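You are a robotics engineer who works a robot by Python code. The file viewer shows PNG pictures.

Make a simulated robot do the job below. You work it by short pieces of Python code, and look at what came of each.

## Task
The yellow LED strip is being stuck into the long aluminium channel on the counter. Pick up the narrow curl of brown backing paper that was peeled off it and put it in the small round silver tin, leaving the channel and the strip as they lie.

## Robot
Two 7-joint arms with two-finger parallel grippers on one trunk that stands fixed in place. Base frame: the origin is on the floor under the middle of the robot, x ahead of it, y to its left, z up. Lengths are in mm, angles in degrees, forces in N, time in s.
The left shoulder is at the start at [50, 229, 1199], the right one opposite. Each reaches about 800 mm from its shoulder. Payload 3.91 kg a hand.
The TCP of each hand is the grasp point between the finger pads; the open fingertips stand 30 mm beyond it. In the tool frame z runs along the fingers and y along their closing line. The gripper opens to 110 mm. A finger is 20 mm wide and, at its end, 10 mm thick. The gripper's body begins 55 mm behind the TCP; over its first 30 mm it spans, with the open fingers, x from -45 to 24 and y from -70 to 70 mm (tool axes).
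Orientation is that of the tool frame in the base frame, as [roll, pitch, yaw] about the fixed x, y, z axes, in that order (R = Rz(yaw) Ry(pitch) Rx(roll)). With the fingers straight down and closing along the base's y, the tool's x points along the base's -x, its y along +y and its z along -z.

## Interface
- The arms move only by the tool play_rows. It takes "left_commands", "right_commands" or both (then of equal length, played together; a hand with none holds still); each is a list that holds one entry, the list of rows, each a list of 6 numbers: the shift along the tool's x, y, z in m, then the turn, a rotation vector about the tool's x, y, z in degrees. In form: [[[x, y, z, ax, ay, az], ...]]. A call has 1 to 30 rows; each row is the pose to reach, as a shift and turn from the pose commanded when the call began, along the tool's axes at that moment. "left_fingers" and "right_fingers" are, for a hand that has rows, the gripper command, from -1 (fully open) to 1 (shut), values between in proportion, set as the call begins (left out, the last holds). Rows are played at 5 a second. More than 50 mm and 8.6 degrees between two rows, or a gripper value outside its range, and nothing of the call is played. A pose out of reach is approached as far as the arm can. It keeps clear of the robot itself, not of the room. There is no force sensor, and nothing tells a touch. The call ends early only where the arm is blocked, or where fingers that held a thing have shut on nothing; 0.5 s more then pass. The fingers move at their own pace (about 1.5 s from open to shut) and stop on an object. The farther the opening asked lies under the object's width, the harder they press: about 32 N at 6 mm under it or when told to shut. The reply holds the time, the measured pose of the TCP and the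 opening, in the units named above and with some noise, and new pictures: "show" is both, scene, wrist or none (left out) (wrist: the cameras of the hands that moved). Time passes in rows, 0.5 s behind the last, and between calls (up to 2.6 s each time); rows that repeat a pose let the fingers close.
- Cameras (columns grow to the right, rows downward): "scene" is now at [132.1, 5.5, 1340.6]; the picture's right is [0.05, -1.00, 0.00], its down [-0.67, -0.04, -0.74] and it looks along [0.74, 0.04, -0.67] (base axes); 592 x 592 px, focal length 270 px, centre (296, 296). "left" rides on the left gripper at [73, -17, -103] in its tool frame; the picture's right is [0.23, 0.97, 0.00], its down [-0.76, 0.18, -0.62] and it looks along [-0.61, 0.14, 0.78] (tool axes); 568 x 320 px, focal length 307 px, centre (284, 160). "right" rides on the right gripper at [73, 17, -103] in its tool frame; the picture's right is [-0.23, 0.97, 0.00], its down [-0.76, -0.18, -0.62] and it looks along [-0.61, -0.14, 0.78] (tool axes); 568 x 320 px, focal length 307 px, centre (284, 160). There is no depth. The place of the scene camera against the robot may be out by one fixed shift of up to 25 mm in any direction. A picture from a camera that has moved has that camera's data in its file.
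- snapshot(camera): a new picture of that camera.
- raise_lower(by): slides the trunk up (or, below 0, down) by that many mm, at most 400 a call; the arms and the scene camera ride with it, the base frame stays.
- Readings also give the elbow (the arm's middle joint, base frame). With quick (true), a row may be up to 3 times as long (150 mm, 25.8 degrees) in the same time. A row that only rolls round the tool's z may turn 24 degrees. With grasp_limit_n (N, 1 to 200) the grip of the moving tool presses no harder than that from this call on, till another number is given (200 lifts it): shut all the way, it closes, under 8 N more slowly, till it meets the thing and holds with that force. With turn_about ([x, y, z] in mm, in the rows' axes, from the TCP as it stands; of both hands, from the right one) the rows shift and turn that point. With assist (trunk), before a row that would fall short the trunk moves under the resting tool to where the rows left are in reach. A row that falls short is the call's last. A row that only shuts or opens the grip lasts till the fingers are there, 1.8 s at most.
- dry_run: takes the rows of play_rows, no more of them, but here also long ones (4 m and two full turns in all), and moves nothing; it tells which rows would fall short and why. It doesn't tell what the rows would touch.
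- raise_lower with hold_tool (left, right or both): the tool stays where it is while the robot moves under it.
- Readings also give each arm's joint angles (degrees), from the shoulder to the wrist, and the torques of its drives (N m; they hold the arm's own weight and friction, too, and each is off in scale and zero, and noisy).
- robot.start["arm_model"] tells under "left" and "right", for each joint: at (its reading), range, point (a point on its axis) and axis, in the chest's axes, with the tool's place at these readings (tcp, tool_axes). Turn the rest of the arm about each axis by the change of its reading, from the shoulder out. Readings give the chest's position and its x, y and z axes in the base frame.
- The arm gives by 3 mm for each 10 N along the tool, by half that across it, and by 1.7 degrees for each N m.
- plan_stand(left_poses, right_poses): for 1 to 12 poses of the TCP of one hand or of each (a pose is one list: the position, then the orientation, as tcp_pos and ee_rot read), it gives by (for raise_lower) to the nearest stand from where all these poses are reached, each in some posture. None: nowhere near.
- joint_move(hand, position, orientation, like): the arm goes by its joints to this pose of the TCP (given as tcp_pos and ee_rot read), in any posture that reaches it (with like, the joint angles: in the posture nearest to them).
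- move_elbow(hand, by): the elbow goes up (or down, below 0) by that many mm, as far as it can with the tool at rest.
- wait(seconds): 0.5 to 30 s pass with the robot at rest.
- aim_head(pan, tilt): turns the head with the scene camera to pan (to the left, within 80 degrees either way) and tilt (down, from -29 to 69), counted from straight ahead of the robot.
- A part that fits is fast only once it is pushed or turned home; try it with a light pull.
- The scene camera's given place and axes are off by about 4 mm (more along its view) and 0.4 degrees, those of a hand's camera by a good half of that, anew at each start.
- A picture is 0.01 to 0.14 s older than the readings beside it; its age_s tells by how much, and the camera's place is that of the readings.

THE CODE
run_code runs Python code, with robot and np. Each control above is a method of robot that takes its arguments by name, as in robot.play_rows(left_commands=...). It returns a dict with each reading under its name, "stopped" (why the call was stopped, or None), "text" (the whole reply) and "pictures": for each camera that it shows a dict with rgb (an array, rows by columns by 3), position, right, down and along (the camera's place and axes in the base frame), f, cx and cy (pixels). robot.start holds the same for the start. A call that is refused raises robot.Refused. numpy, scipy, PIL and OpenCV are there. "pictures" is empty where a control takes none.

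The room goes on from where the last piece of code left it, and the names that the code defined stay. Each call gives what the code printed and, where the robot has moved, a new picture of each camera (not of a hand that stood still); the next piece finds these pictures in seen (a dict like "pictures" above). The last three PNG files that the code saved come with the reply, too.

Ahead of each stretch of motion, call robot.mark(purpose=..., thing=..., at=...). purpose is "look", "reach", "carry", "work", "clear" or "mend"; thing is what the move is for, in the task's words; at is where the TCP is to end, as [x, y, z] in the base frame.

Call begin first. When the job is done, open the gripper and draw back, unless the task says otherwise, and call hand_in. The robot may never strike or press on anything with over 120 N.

Request:
begin()

```text
The code runs in /workdir/runs/start0.
time: 0.0
left_tcp_pos: [379.7, 173.1, 1243.5]
left_ee_rot: [-179.9, 0.0, -179.9]
left_gripper_width: 109.9
left_joint angles: [118.2, 42.4, -80.6, 103.7, 118.8, -111.2, 68.6]
left_joint torques: [10.14, -1.12, 4.92, -2.39, 0.01, 0.02, -0.05]
left_elbow: [261.2, 423.5, 1315.4]
right_tcp_pos: [341.2, -83.2, 1262.6]
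right_ee_rot: [179.9, 0.0, -180.0]
right_gripper_width: 109.9
right_joint angles: [112.7, 26.3, -67.5, 102.3, -60.3, 115.2, -93.0]
right_joint torques: [9.84, -0.32, 4.85, -2.1, 0.02, -0.04, 0.16]
right_elbow: [311.1, -349.3, 1318.2]
trunk travel left (down, up): [-419.0, 84.0]
chest position: [-0.6, -1.1, 1199.0]
chest axes: [[1.0, 0.0, 0.0], [0.0, 1.0, 0.0], [0.0, 0.0, 1.0]]
head pan, tilt: [3.1, 42.2]
at 0 s; pictures: scene, right, left
```

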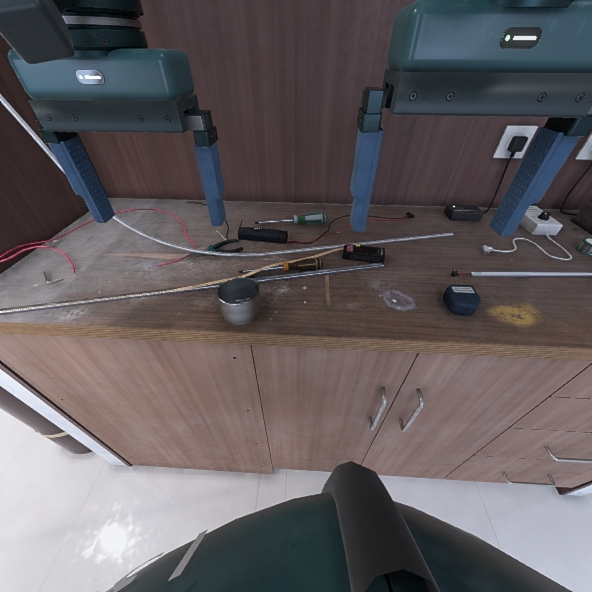

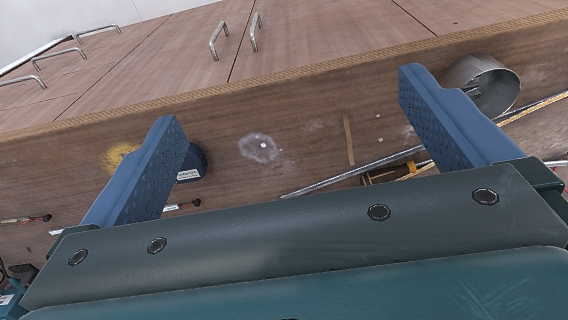

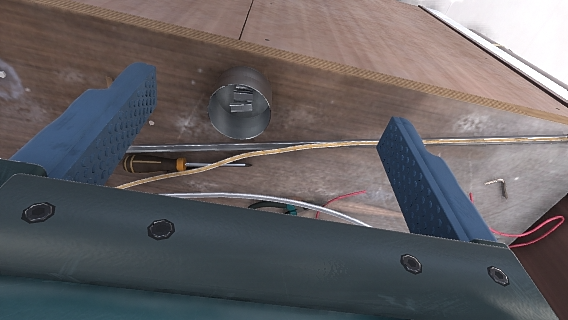

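```python
from PIL import Image
import json
S=robot.start
print(S.keys())
for k,p in S['pictures'].items():
    print(k,{a:b for a,b in p.items() if a!='rgb'})
def up(p,box,s,name):
    im=Image.fromarray(np.asarray(p['rgb']).astype(np.uint8)).crop(box)
    im=im.resize((im.width*s,im.height*s),Image.BICUBIC); im.save(name)
P=S['pictures']
up(P['scene'],(200,190,430,350),5,'a.png')
up(P['right'],(250,40,568,220),4,'b.png')
up(P['scene'],(0,180,230,350),5,'c.png')
print(S['arm_model'])
```

```text
dict_keys(['stopped', 'text', 'time', 'left_tcp_pos', 'left_ee_rot', 'left_gripper_width', 'left_joint angles', 'left_joint torques', 'left_elbow', 'right_tcp_pos', 'right_ee_rot', 'right_gripper_width', 'right_joint angles', 'right_joint torques', 'right_elbow', 'trunk travel left (down, up)', 'chest position', 'chest axes', 'head pan, tilt', 'pictures', 'arm_model'])
scene {'position': array([ 132.1,    5.5, 1340.6]), 'right': array([ 0.0539, -0.9985,  0.    ]), 'down': array([-0.6703, -0.0362, -0.7412]), 'along': array([ 0.7402,  0.0399, -0.6712]), 'f': 269.9, 'cx': 296.0, 'cy': 296.0, 'age_s': 0.107}
right {'position': array([ 269.4,  -66.7, 1368.1]), 'right': array([ 0.2279,  0.9737, -0.001 ]), 'down': array([ 0.7621, -0.1778,  0.6225]), 'along': array([ 0.6059, -0.1427, -0.7826]), 'f': 307.1, 'cx': 284.0, 'cy': 160.0, 'age_s': 0.105}
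left {'position': array([ 305.4,  155.9, 1347. ]), 'right': array([-2.304e-01,  9.730e-01, -6.000e-04]), 'down': array([0.7624, 0.1809, 0.6212]), 'along': array([ 0.6046,  0.1427, -0.7836]), 'f': 307.1, 'cx': 284.0, 'cy': 160.0, 'age_s': 0.118}
{'left': {'at': [118.23, 42.43, -80.59, 103.68, 118.75, -111.24, 68.63], 'range': [[-66.0, 170.0], [-23.0, 147.0], [-147.0, 147.0], [2.0, 144.0], [-164.0, 164.0], [-115.0, 115.0], [-172.0, 172.0]], 'point': [[50.0, 164.6, 0.0], [50.0, 229.0, 0.0], [110.5, 291.7, 32.5], [261.8, 423.6, 117.4], [309.6, 350.0, 161.2], [379.1, 173.1, 235.3], [379.1, 173.0, 180.3]], 'axis': [[0.0, -1.0, 0.0], [-0.473, 0.0, 0.8811], [-0.6504, -0.6746, -0.3491], [0.5638, -0.1207, -0.8171], [-0.3409, 0.8671, -0.3633], [-0.9307, -0.3657, 0.0005], [0.0001, 0.0011, 1.0]], 'slides': [False, False, False, False, False, False, False], 'tcp': [379.1, 172.9, 45.3], 'tool_axes': [[-1.0, -0.0013, 0.0001], [-0.0013, 1.0, -0.0011], [-0.0001, -0.0011, -1.0]]}, 'right': {'at': [112.73, 26.26, -67.49, 102.32, -60.33, 115.16, -93.0], 'range': [[-66.0, 170.0], [-23.0, 147.0], [-147.0, 147.0], [2.0, 144.0], [-164.0, 164.0], [-115.0, 115.0], [-172.0, 172.0]], 'point': [[50.0, -164.6, 0.0], [50.0, -229.0, 0.0], [126.9, -270.2, 32.2], [311.0, -349.6, 117.7], [332.7, -268.0, 167.4], [342.3, -83.6, 254.2], [342.3, -83.6, 199.2]], 'axis': [[0.0, -1.0, 0.0], [0.3865, 0.0, -0.9223], [0.8271, -0.4425, 0.3466], [-0.5132, -0.3433, 0.7866], [0.0474, 0.9038, 0.4253], [-0.9986, 0.0521, 0.0004], [-0.0004, 0.0002, -1.0]], 'slides': [False, False, False, False, False, False, False], 'tcp': [342.2, -83.5, 64.2], 'tool_axes': [[-1.0, -0.0003, 0.0004], [-0.0003, 1.0, 0.0002], [-0.0004, 0.0002, -1.0]]}}
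at 0 s; pictures: a.png, b.png, c.png
```

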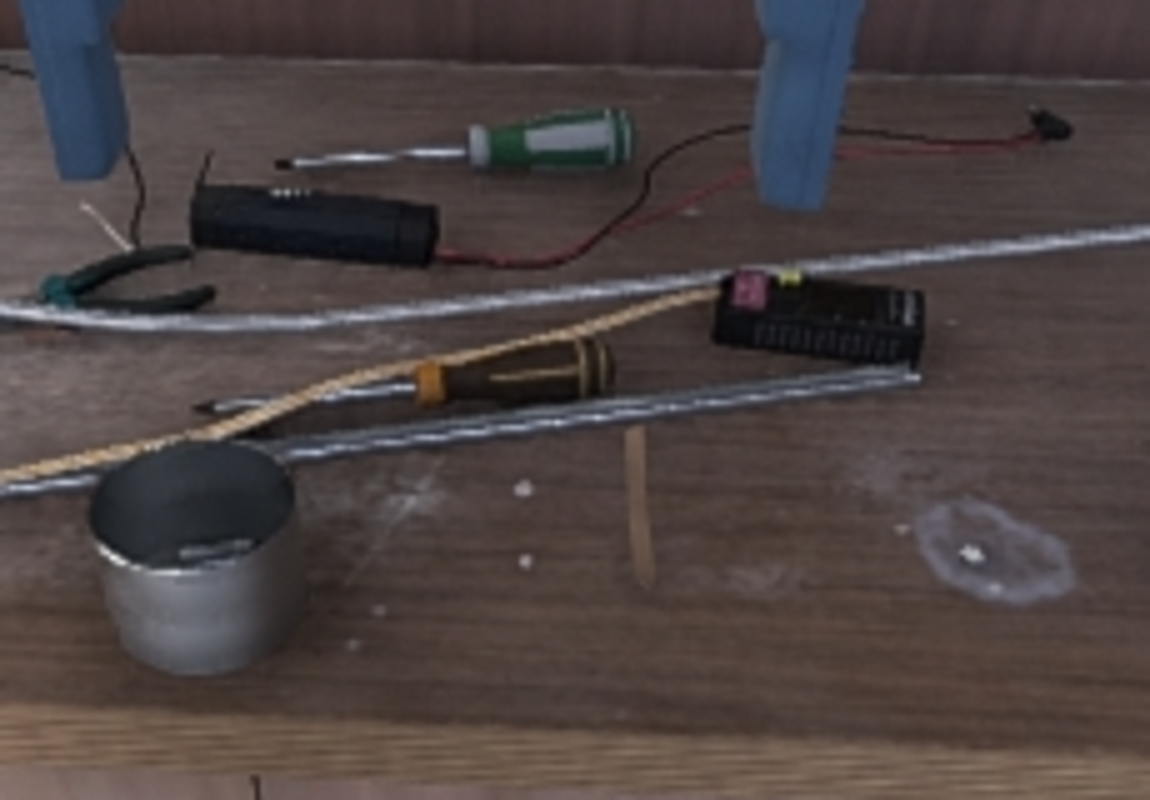

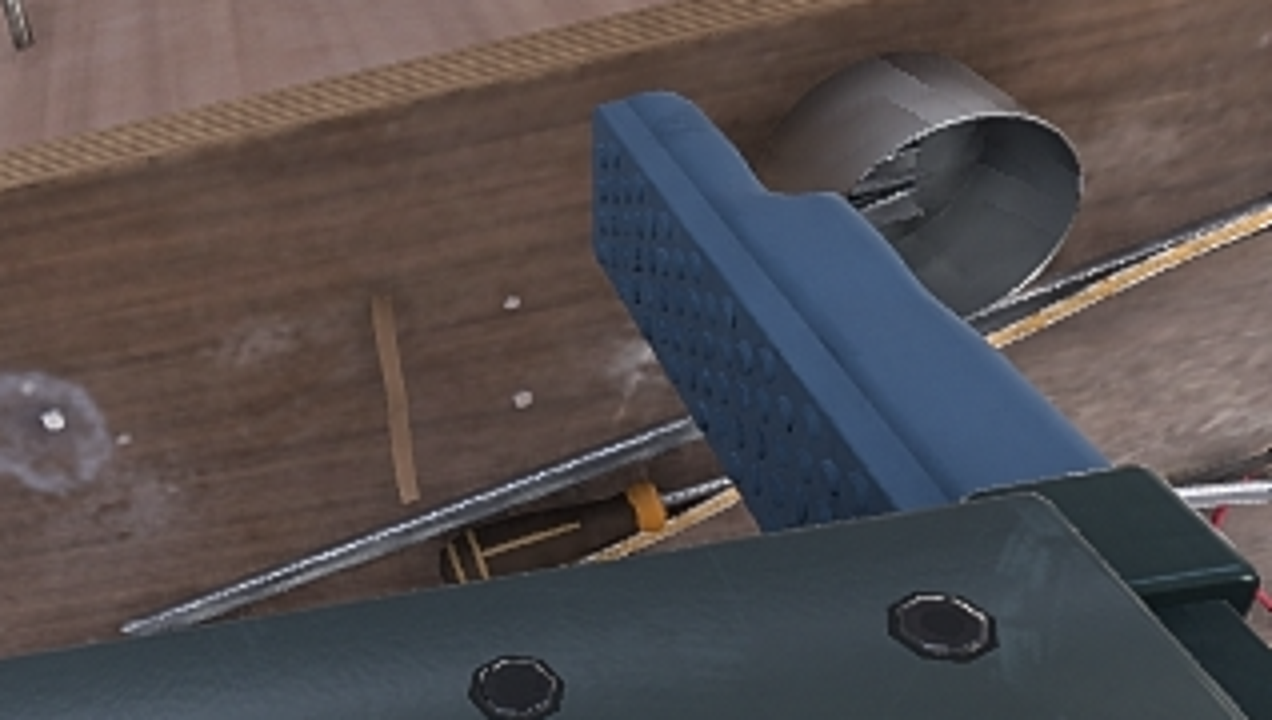

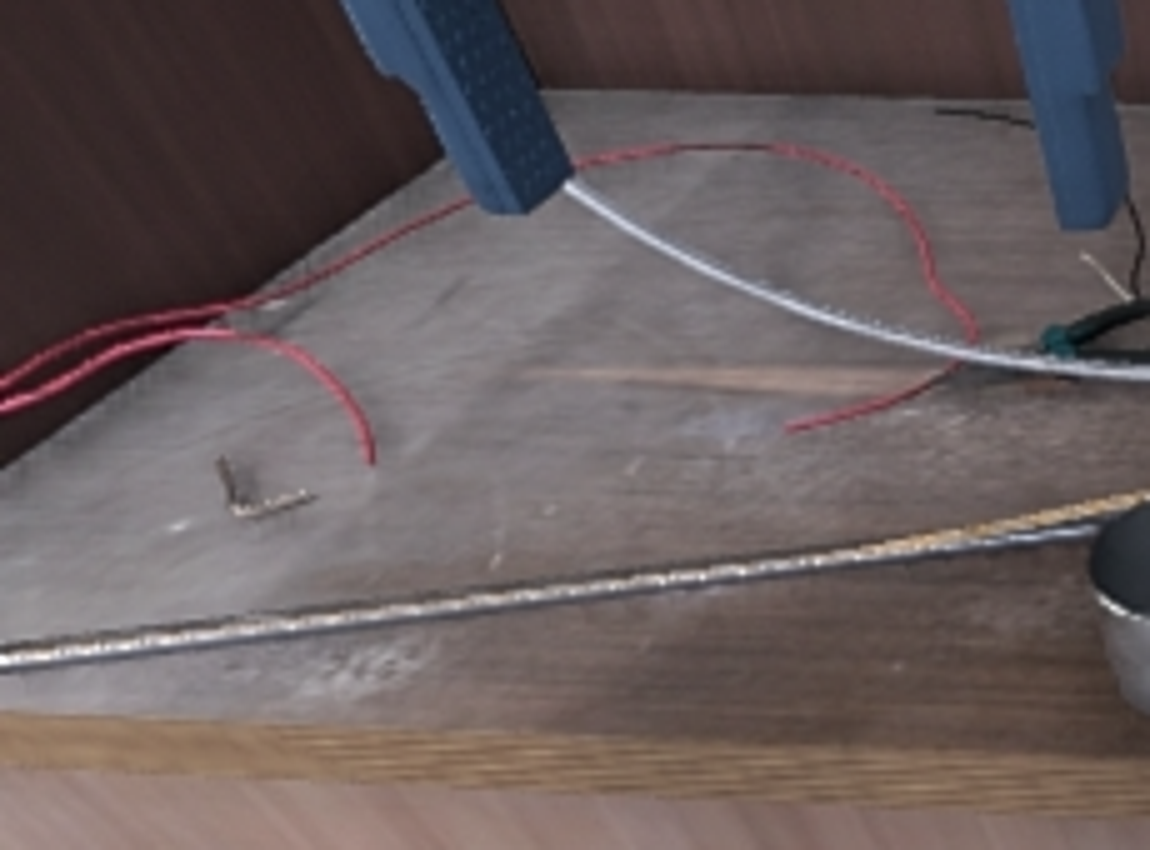

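```python
def ray(p,u,v):
    d=np.array(p['along'])+np.array(p['right'])*(u-p['cx'])/p['f']+np.array(p['down'])*(v-p['cy'])/p['f']
    return np.array(p['position'],float),d/np.linalg.norm(d)
def tri(*obs):
    A=np.zeros((3,3));b=np.zeros(3);R=[ray(*o) for o in obs]
    for o,d in R:
        M=np.eye(3)-np.outer(d,d);A+=M;b+=M@o
    x=np.linalg.solve(A,b)
    return x.round(1),[round(float(np.linalg.norm(np.cross(x-o,d))),1) for o,d in R]
def onz(p,u,v,z):
    o,d=ray(p,u,v);return (o+d*(z-o[2])/d[2]).round(1)
def proj(p,x):
    r=np.array(x,float)-p['position'];z=r@p['along']
    return np.array([p['cx']+p['f']*(r@p['right'])/z,p['cy']+p['f']*(r@p['down'])/z])
sc=lambda x,y:(P['scene'],200+x/5,190+y/5)
rt=lambda x,y:(P['right'],250+x/4,40+y/4)
print('dot1',tri(sc(524,488),rt(522,400)))
print('dot2',tri(sc(526,562),rt(512,302)))
print('blob',tri(sc(972,552),rt(52,420)))
print('paper far',tri(sc(635,427),rt(408,499)))
print('paper near',tri(sc(647,586),rt(380,297)))
print('chan end',tri(sc(920,376),rt(122,630)))
up(P['left'],(170,40,330,200),6,'a.png')
up(P['right'],(320,100,380,180),12,'b.png')
up(P['scene'],(305,262,350,322),16,'c.png')
```

```text
dot1 (array([566.8,  13.4, 974.4]), [3.9, 3.9])
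dot2 (array([521.6,  11.4, 974.3]), [4.0, 4.0])
blob (array([ 536.3, -166.6,  973.5]), [2.9, 2.9])
paper far (array([601.5, -34.2, 981.1]), [3.1, 3.1])
paper near (array([506.8, -35.5, 977.7]), [3.8, 3.8])
chan end (array([ 653.5, -166.9,  975.9]), [3.5, 3.5])
at 0 s; pictures: a.png, b.png, c.png
```

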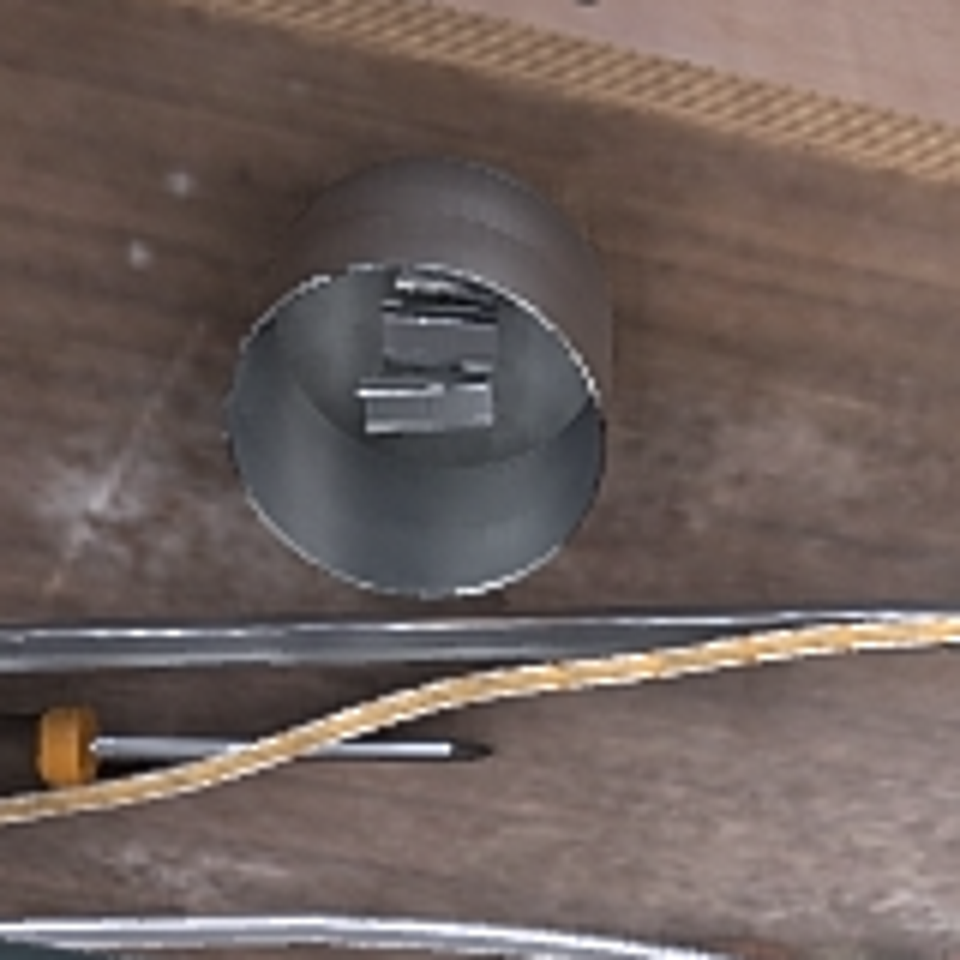

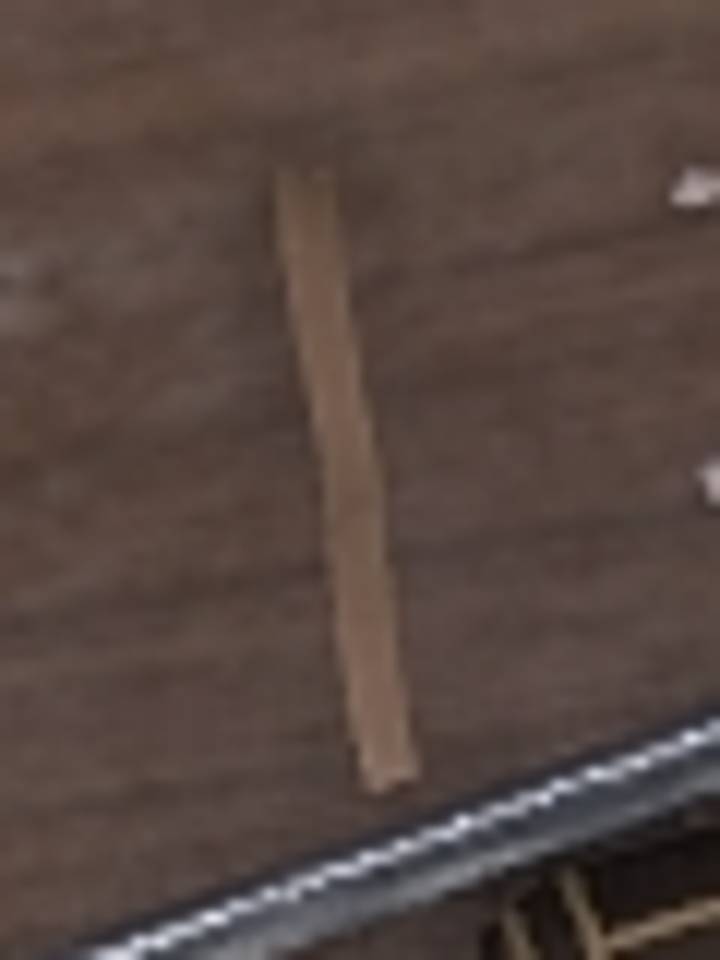

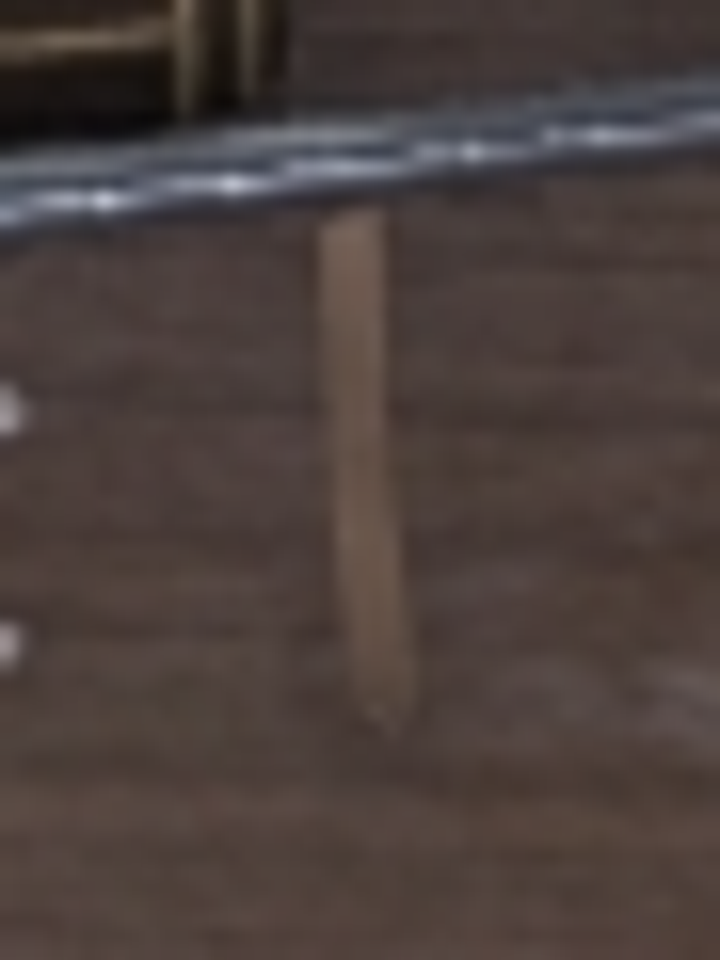

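```python
import cv2
def avg(cam,n=6):
    ps=[robot.snapshot(camera=cam)['pictures'][cam] for i in range(n)]
    p=dict(ps[0]);p['rgb']=np.mean([np.asarray(q['rgb'],float) for q in ps],0)
    for k in('position','right','down','along'):p[k]=np.mean([q[k] for q in ps],0)
    print(cam,np.std([q['position'] for q in ps],0))
    return p
A0={c:avg(c) for c in('scene','left','right')}
for c in A0: print(A0[c]['position'],A0[c]['along'])
def rect(p,z,x0=440,x1=760,y0=-220,y1=260,s=2):
    xs=np.arange(x1,x0,-1/s);ys=np.arange(y1,y0,-1/s)
    X,Y=np.meshgrid(xs,ys,indexing='ij')
    r=np.stack([X,Y,np.full_like(X,z)],-1)-p['position'];d=r@p['along']
    u=p['cx']+p['f']*(r@p['right'])/d-.5;v=p['cy']+p['f']*(r@p['down'])/d-.5
    return cv2.remap(np.asarray(p['rgb'],np.float32),u.astype(np.float32),v.astype(np.float32),cv2.INTER_CUBIC)
def sv(a,n,g=1.0): Image.fromarray(np.clip(a*g,0,255).astype(np.uint8)).save(n)
sv(rect(A0['scene'],974),'a.png',1.4);sv(rect(A0['left'],974),'b.png',1.4);sv(rect(A0['right'],974),'c.png',1.4)
```

```text
scene [0.00000000e+00 0.00000000e+00 2.27373675e-13]
left [5.68434189e-14 0.00000000e+00 0.00000000e+00]
right [5.68434189e-14 0.00000000e+00 2.27373675e-13]
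[ 132.1    5.5 1340.6] [ 0.7402  0.0399 -0.6712]
[ 305.4  155.9 1347. ] [ 0.6046  0.1427 -0.7836]
[ 269.4  -66.7 1368.1] [ 0.6059 -0.1427 -0.7826]
at 0 s; pictures: a.png, b.png, c.png
```

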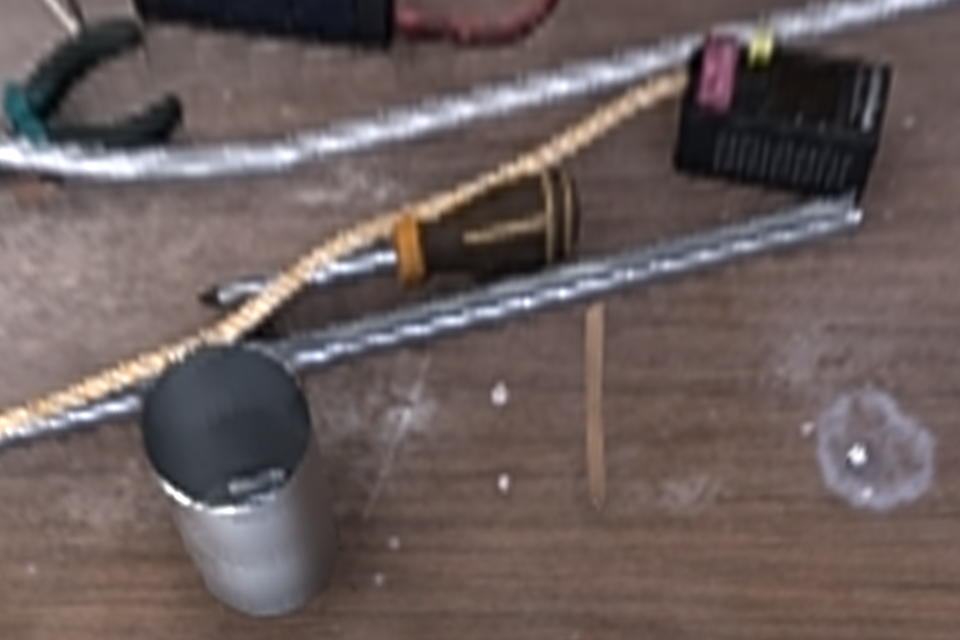

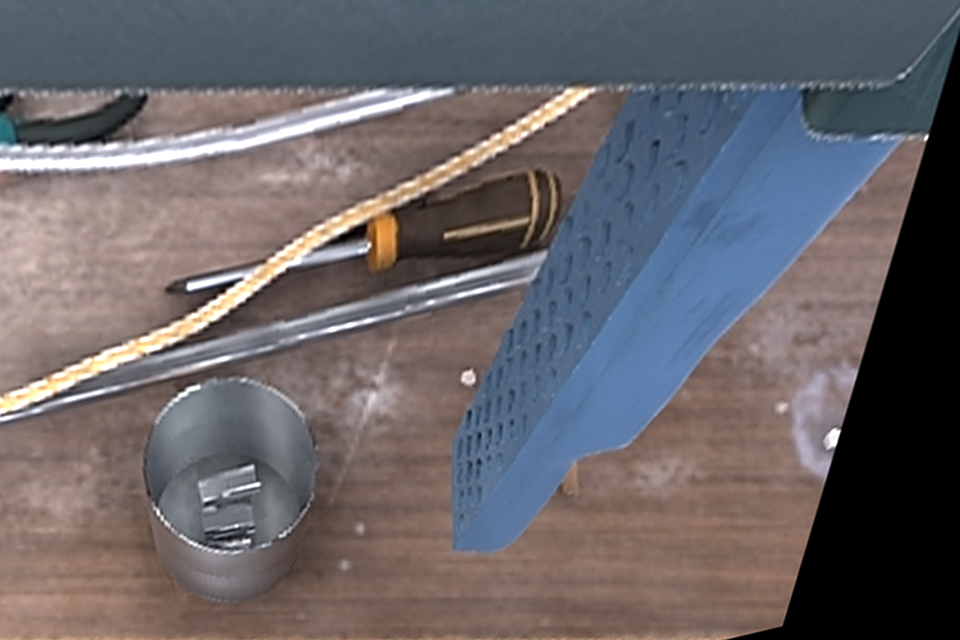

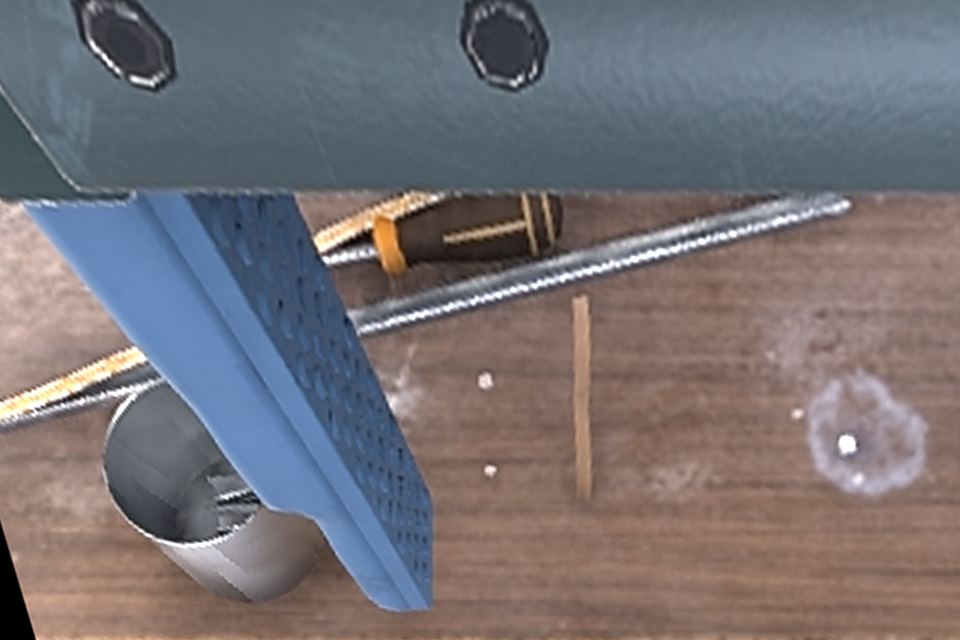

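```python
def fromrect(c,px,py,z=974,x1=760,y1=260,s=2):
    uv=proj(A0[c],[x1-py/s,y1-px/s,z]);return (A0[c],uv[0],uv[1])
pts={'dot1':[(499,393),(468,377),(486,381)],'sm':[(808,429),(782,407),(798,413)],'blob':[(856,454),(832,439),(848,443)]}
for k,(a,b,c) in pts.items():
    x,e=tri(fromrect('left',*b),fromrect('right',*c));print(k,x,e)
    o,d=ray(*fromrect('scene',*a));print('  scene off',((x-o)-d*((x-o)@d)).round(1))
up(A0['left'],(195,55,290,150),10,'a.png')
up(A0['right'],(430,40,535,135),10,'b.png')
up(A0['scene'],(210,268,270,332),14,'c.png')
```

```text
dot1 [582.5  20.5 957.7] [0.5, 0.5]
  scene off [-0.2  9.8 -0.1]
sm [ 565.4 -141.9  959.1] [1.0, 1.0]
  scene off [3.  8.2 0. ]
blob [ 548.9 -167.7  959.6] [0.5, 0.5]
  scene off [ 1.6  6.5 -1.4]
at 0 s; pictures: a.png, b.png, c.png
```

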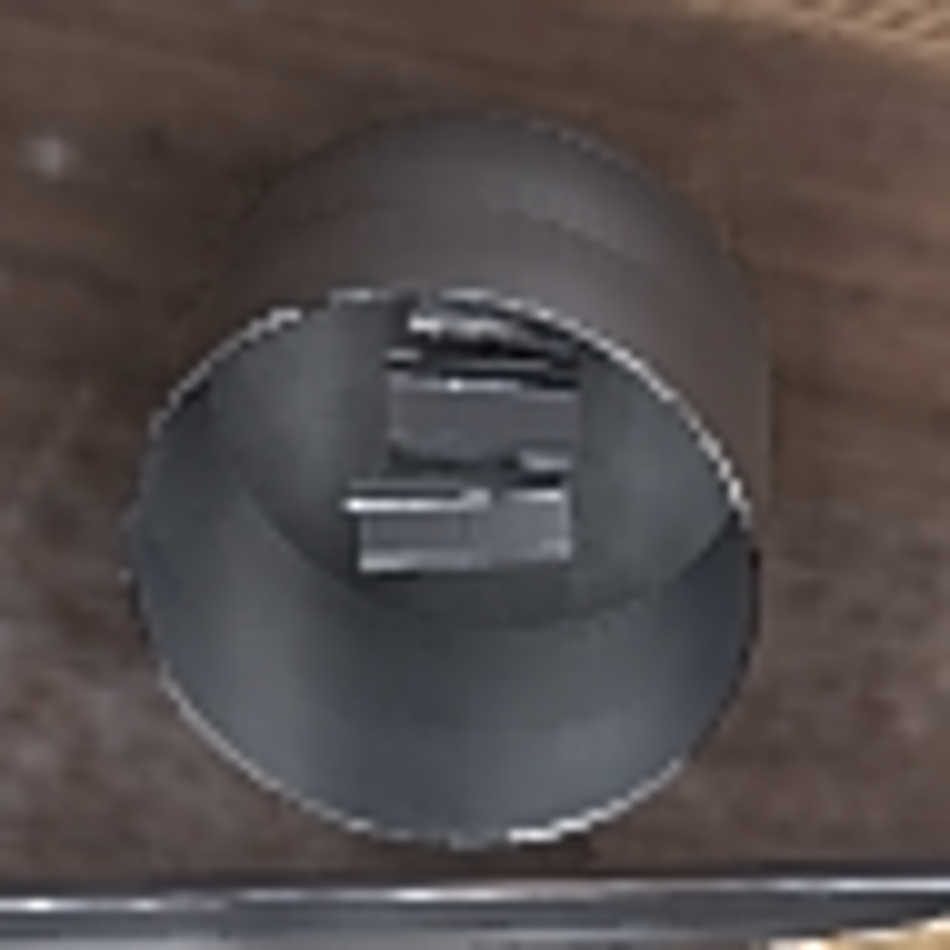

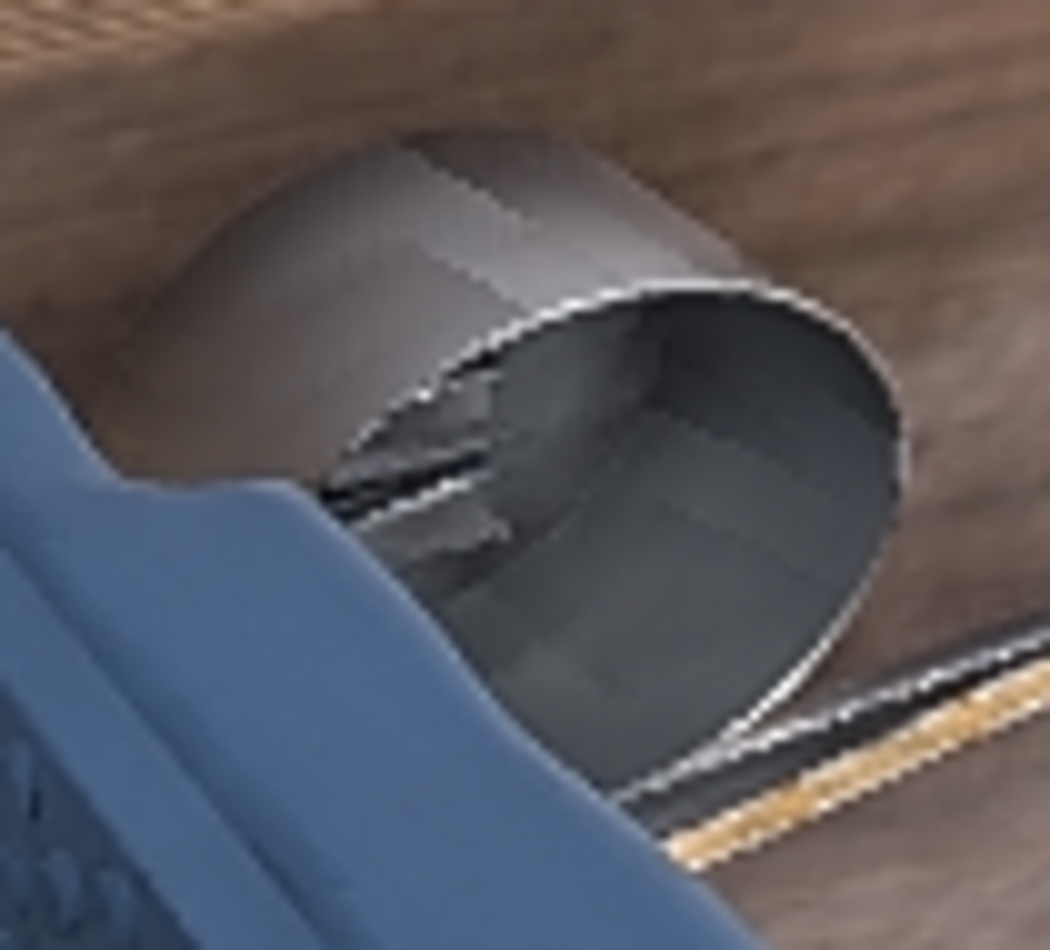

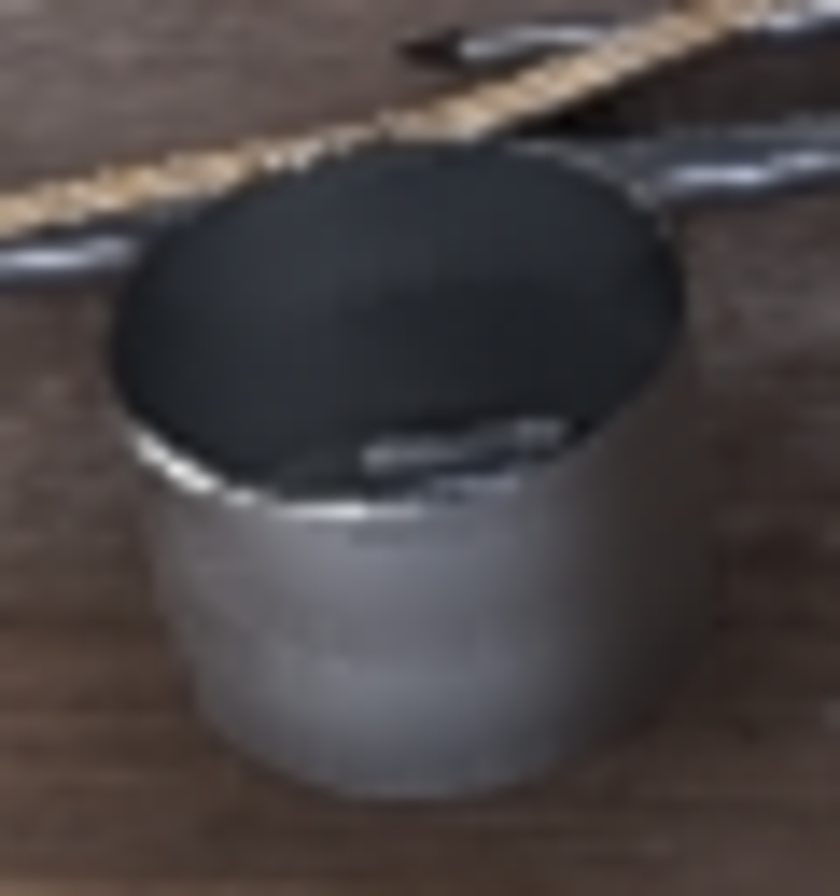

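```python
from scipy.optimize import least_squares
Lr=[(195+x/10,55+y/10) for x,y in[(285,315),(400,292),(520,305),(620,355),(720,470),(760,580),(720,720),(620,815),(530,838),(400,836),(280,790),(180,700),(130,560),(160,430)]]
Rr=[(430+x/10,40+y/10) for x,y in[(420,398),(510,332),(600,298),(700,284),(800,300),(880,370),(907,460),(880,560),(830,640),(780,698),(730,745)]]
Sr=[(210+x/14,268+y/14) for x,y in[(110,350),(160,460),(330,512),(500,485),(620,410),(688,290),(640,195),(450,138),(280,160),(160,240)]]
Lb=[(195+x/10,55+y/10) for x,y in[(470,110),(350,140),(260,210),(620,145),(720,230)]]
Rb=[(430+x/10,40+y/10) for x,y in[(480,130),(380,148),(250,215),(150,310),(570,145)]]
def res(q):
    cx,cy,zr,r,zb=q;o=[]
    for c,L,z in(('left',Lr,zr),('right',Rr,zr),('left',Lb,zb),('right',Rb,zb)):
        for u,v in L:
            oo,d=ray(A0[c],u,v);x=oo+d*(z-oo[2])/d[2];o.append(np.hypot(x[0]-cx,x[1]-cy)-r)
    return o
f=least_squares(res,[510,145,1020,38,958]);print(f.x.round(1),np.round(f.fun,1))
for z in(958,962,968):
    print(z,[onz(A0['right'],320+x/12,100+y/12,z) for x,y in[(277,170),(335,165),(322,480),(382,475),(367,793),(420,778)]])
print('near end L/R',tri(fromrect('left',572,494),fromrect('right',585,498)))
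# scene camera shift fit
obs=[((499,393),[582.5,20.5,957.7]),((808,429),[565.4,-141.9,959.1]),((856,454),[548.9,-167.7,959.6])]
def res2(s):
    p=dict(A0['scene']);p['position']=p['position']+s;o=[]
    for a,x in obs:o+=list((proj(p,x)-np.array(fromrect('scene',*a)[1:]))*2)
    for u,v in Sr:
        oo,d=ray(p,u,v);x=oo+d*(f.x[2]-oo[2])/d[2];o.append(.5*(np.hypot(x[0]-f.x[0],x[1]-f.x[1])-f.x[3]))
    return o
g=least_squares(res2,[0,0,0]);print(g.x.round(1),np.round(g.fun,1))
SC=dict(A0['scene']);SC['position']=SC['position']+g.x
kw=dict(x0=490,x1=660,y0=-90,y1=40,s=5)
sv(np.hstack([rect(SC,958,**kw),rect(A0['right'],958,**kw)]),'a.png',1.6)
sv(rect(A0['left'],958,**kw),'b.png',1.6)
```

```text
[ 507.4  146.1 1008.3   39.1  954. ] [ 0.8  0.5  0.8  0.4 -0.4  0.5 -0.   0.7 -0.2 -0.2 -0.   0.3  0.1  0.1
 -1.4 -0.2 -0.2 -0.4 -0.3 -0.8 -0.4 -0.6 -0.7 -0.1  0.8  1.2  0.3 -0.1
  1.8  1.5 -0.7 -1.  -1.  -0.3 -0.6]
958 [array([520.4, -33.4, 958. ]), array([521.4, -26.1, 958. ]), array([569.7, -32.8, 958. ]), array([570.7, -24.8, 958. ]), array([626.2, -32.2, 958. ]), array([625.1, -24.5, 958. ])]
962 [array([518. , -33.7, 962. ]), array([518.9, -26.5, 962. ]), array([566.8, -33.1, 962. ]), array([567.8, -25.2, 962. ]), array([622.8, -32.5, 962. ]), array([621.7, -24.9, 962. ])]
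968 [array([514.3, -34.2, 968. ]), array([515.2, -27.1, 968. ]), array([562.4, -33.6, 968. ]), array([563.4, -25.8, 968. ]), array([617.5, -33. , 968. ]), array([616.5, -25.5, 968. ])]
near end L/R (array([518.9, -31.5, 962.2]), [0.6, 0.6])
[-5.6 10.   4.8] [ 0.3  0.2 -0.7 -2.   0.5 -0.3 -0.6 -0.3 -0.5 -0.6 -0.8  0.2  0.5  0.1
  0.7 -0.1]
at 0 s; pictures: a.png, b.png
```

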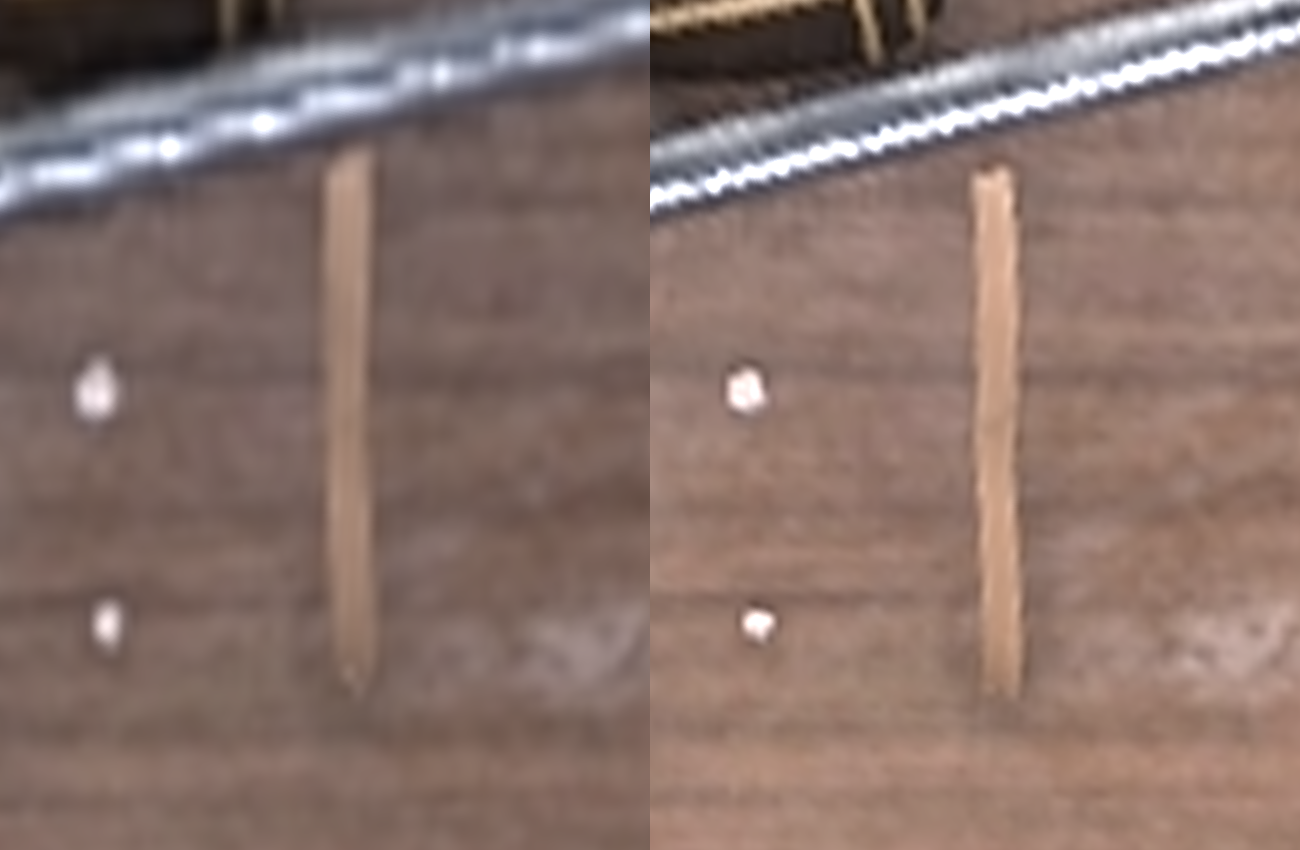

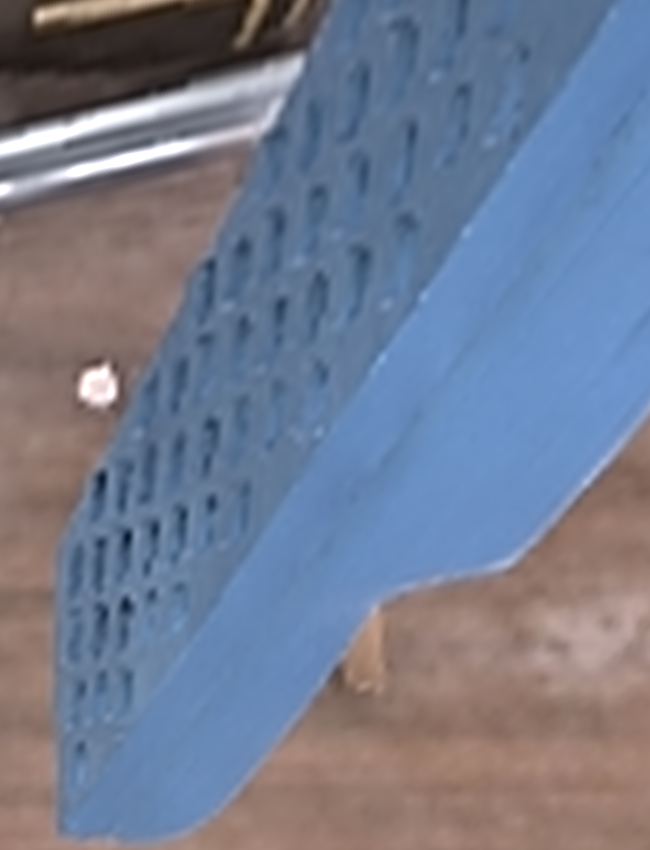

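```python
from scipy.spatial.transform import Rotation as Ro, Slerp
from scipy.interpolate import CubicSpline
def RM(e):return Ro.from_euler('xyz',e,degrees=True)
DOWN=RM([180,0,180])
cmd={'p':np.array([379.1,172.9,1244.0]),'R':RM(S['left_ee_rot'])}
def gw(w):return 1-2*w/110
def path(ways,step=35,astep=6,nmin=2):
    ps=[cmd['p']]+[np.array(w[0],float) for w in ways];Rs=[cmd['R']]+[w[1] for w in ways]
    seg=[max(np.linalg.norm(ps[i+1]-ps[i])/step,np.degrees((Rs[i].inv()*Rs[i+1]).magnitude())/astep,1e-3) for i in range(len(ways))]
    t=np.r_[0,np.cumsum(seg)];n=max(nmin,int(np.ceil(t[-1]*1.25)))
    s=np.arange(1,n+1)/n;s=(.5*s+.5*(3*s*s-2*s**3))*t[-1];s=np.clip(s,0,t[-1])
    cs=CubicSpline(t,np.array(ps),bc_type='natural');sl=Slerp(t,Ro.concatenate(Rs))
    return [(cs(x),sl(x)) for x in s]
def rows(pp):
    Ri=cmd['R'].inv()
    return [[float(v) for v in np.r_[Ri.apply(p-cmd['p'])/1000,np.degrees((Ri*R).as_rotvec())]] for p,R in pp]
def play(pp,w=None,**kw):
    a=dict(left_commands=[rows(pp)],**kw)
    if w is not None:a['left_fingers']=gw(w)
    r=robot.play_rows(**a);cmd['p'],cmd['R']=np.array(pp[-1][0]),pp[-1][1]
    print(len(pp),'rows',r['stopped'],{k:r[k] for k in r if k.startswith('left') or k in('time','chest position')});return r
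pp=path([([495,65,1085],DOWN),([560,-29,1025],DOWN),([565,-29,990],DOWN)])
print(robot.dry_run(left_commands=[rows(pp)])['text'])
```

```text
every row is in reach
at 0 s; pictures: scene
```

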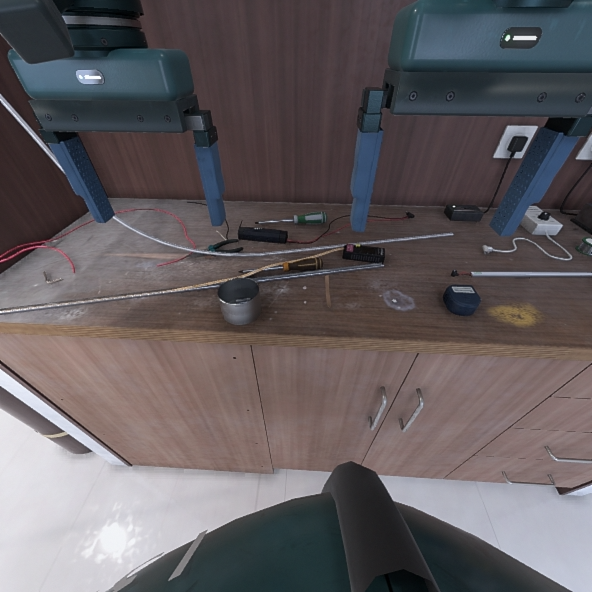

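```python
robot.mark(purpose='reach',thing='curl of brown backing paper',at=[565,-29,990])
r=play(path([([495,60,1090],DOWN)],step=40),w=30)
A1={c:avg(c,5) for c in('left',)}
kw=dict(x0=490,x1=660,y0=-90,y1=40,s=6)
sv(rect(A1['left'],958,**kw),'a.png',1.5)
print(proj(A1['left'],[519,-30,960]),proj(A1['left'],[622,-29,960]))
```

```text
7 rows None {'time': 1.9, 'left_tcp_pos': [498.5, 61.5, 1090.1], 'left_ee_rot': [179.9, -0.4, -179.9], 'left_gripper_width': 29.9, 'left_joint angles': [105.2, 19.9, -97.1, 82.3, 104.6, -90.4, 61.6], 'left_joint torques': [13.9, 1.07, 6.01, -1.17, -0.09, 0.16, 0.0], 'left_elbow': [337.6, 316.2, 1272.4], "left joints allow a turn about the tool's z of": [230.0, -110.0], 'chest position': [-1.3, -0.8, 1197.6]}
left [0. 0. 0.]
[156.48685776  44.92128171] [159.94228417 152.80707852]
at 2 s; pictures: scene, left, a.png
```

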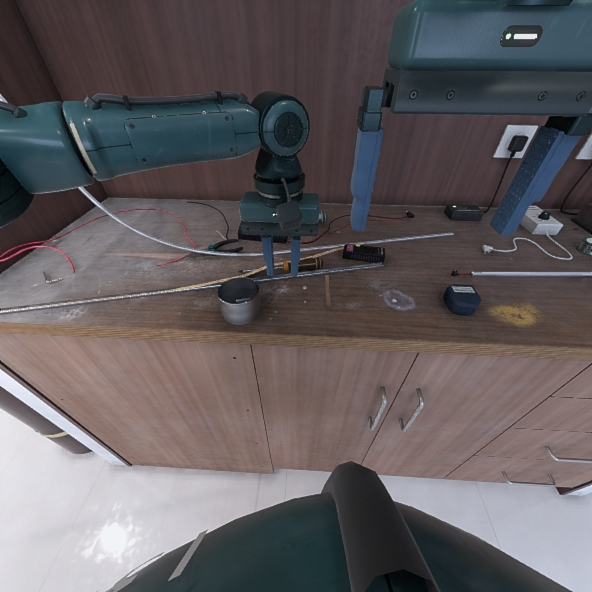

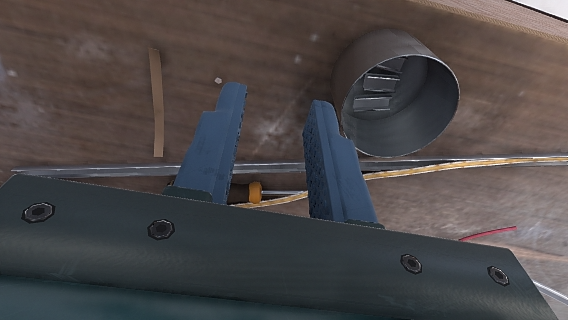

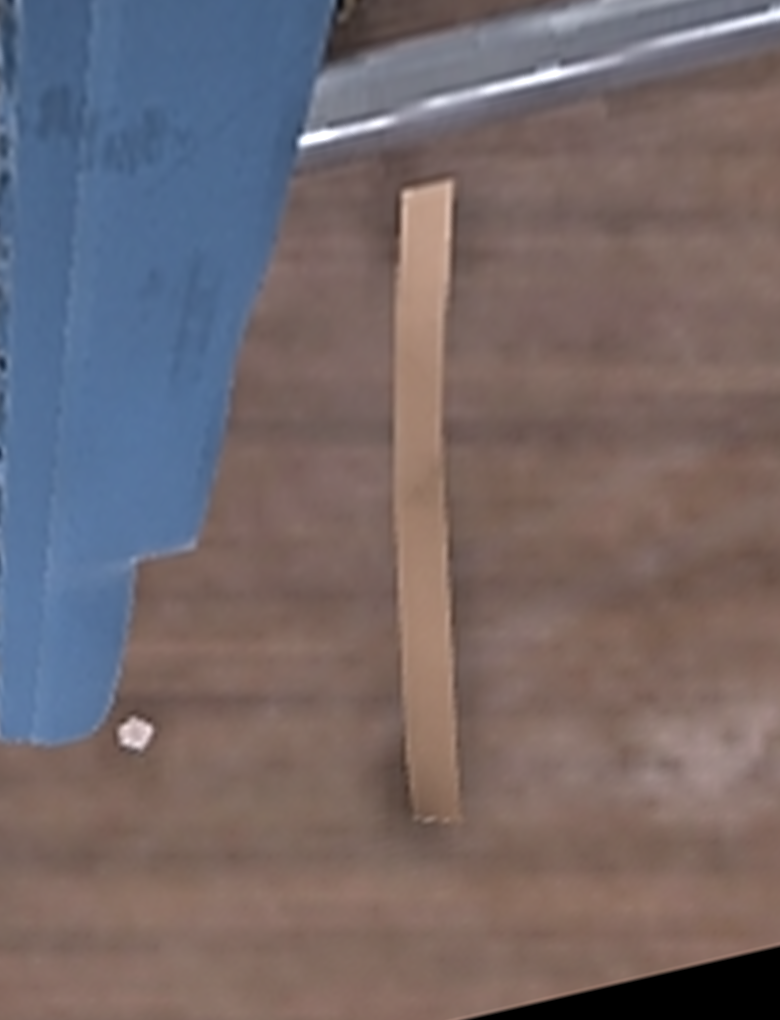

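```python
r=robot.snapshot(camera='left');print(r['text'])
print(A1['left']['position'],A1['left']['along'],seen['left']['position'],seen['left']['along'])
A1={c:avg(c,6) for c in('left','right','scene')}
print({c:(A1[c]['position'],A1[c]['along']) for c in A1})
def blob(p,x,rad=4):
    u,v=proj(p,x);g=np.asarray(p['rgb'],float).mean(2)
    for it in range(3):
        R=rad+(4 if it==0 else 0)
        i0,j0=int(v)-R,int(u)-R;w=g[i0:i0+2*R+1,j0:j0+2*R+1];w=np.clip(w-(np.median(w)+.3*(w.max()-np.median(w))),0,None)
        I,J=np.mgrid[i0:i0+2*R+1,j0:j0+2*R+1];u,v=(w*J).sum()/w.sum()+.5,(w*I).sum()/w.sum()+.5
    return (p,u,v)
d2=[536,18.5,958];d1=[582.5,20.5,958]
print('dot2',tri(blob(A1['left'],d2),blob(A0['right'],d2)),tri(blob(A1['left'],d2),blob(A1['right'],d2)))
print('dot1',tri(blob(A0['left'],d1,3),blob(A0['right'],d1)))
for q in((360,528),(345,565)):
    o=fromrect('left',*q);x=onz(*o,957);print('spot',tri(blob(A0['left'],x),blob(A1['left'],x)))
up(A1['left'],(125,35,195,170),8,'a.png')
kw=dict(x0=490,x1=660,y0=-70,y1=30,s=6)
sv(np.hstack([rect(A1['left'],957,**kw),rect(A1['right'],957,**kw)]),'b.png',1.6)
```

```text
taken
[ 425.    44.9 1193.1] [ 0.6025  0.1436 -0.7851] [ 425.    44.9 1193.1] [ 0.6025  0.1436 -0.7851]
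left [0.00000000e+00 0.00000000e+00 2.27373675e-13]
right [0.00000000e+00 0.00000000e+00 2.27373675e-13]
scene [0. 0. 0.]
{'left': (array([ 425. ,   44.9, 1193.1]), array([ 0.6025,  0.1436, -0.7851])), 'right': (array([ 269.3,  -66.7, 1368.1]), array([ 0.6062, -0.1429, -0.7824])), 'scene': (array([ 132.1,    5.5, 1340. ]), array([ 0.7402,  0.0399, -0.6712]))}
dot2 (array([536.5,  18. , 958.3]), [1.1, 1.1]) (array([536.4,  18. , 958. ]), [1.3, 1.3])
dot1 (array([581.9,  20.8, 958.6]), [0.5, 0.5])
spot (array([508.1,  75.8, 951.5]), [0.7, 0.7])
spot (array([488.5,  84.1, 951.9]), [0.7, 0.7])
at 2 s; pictures: a.png, b.png
```

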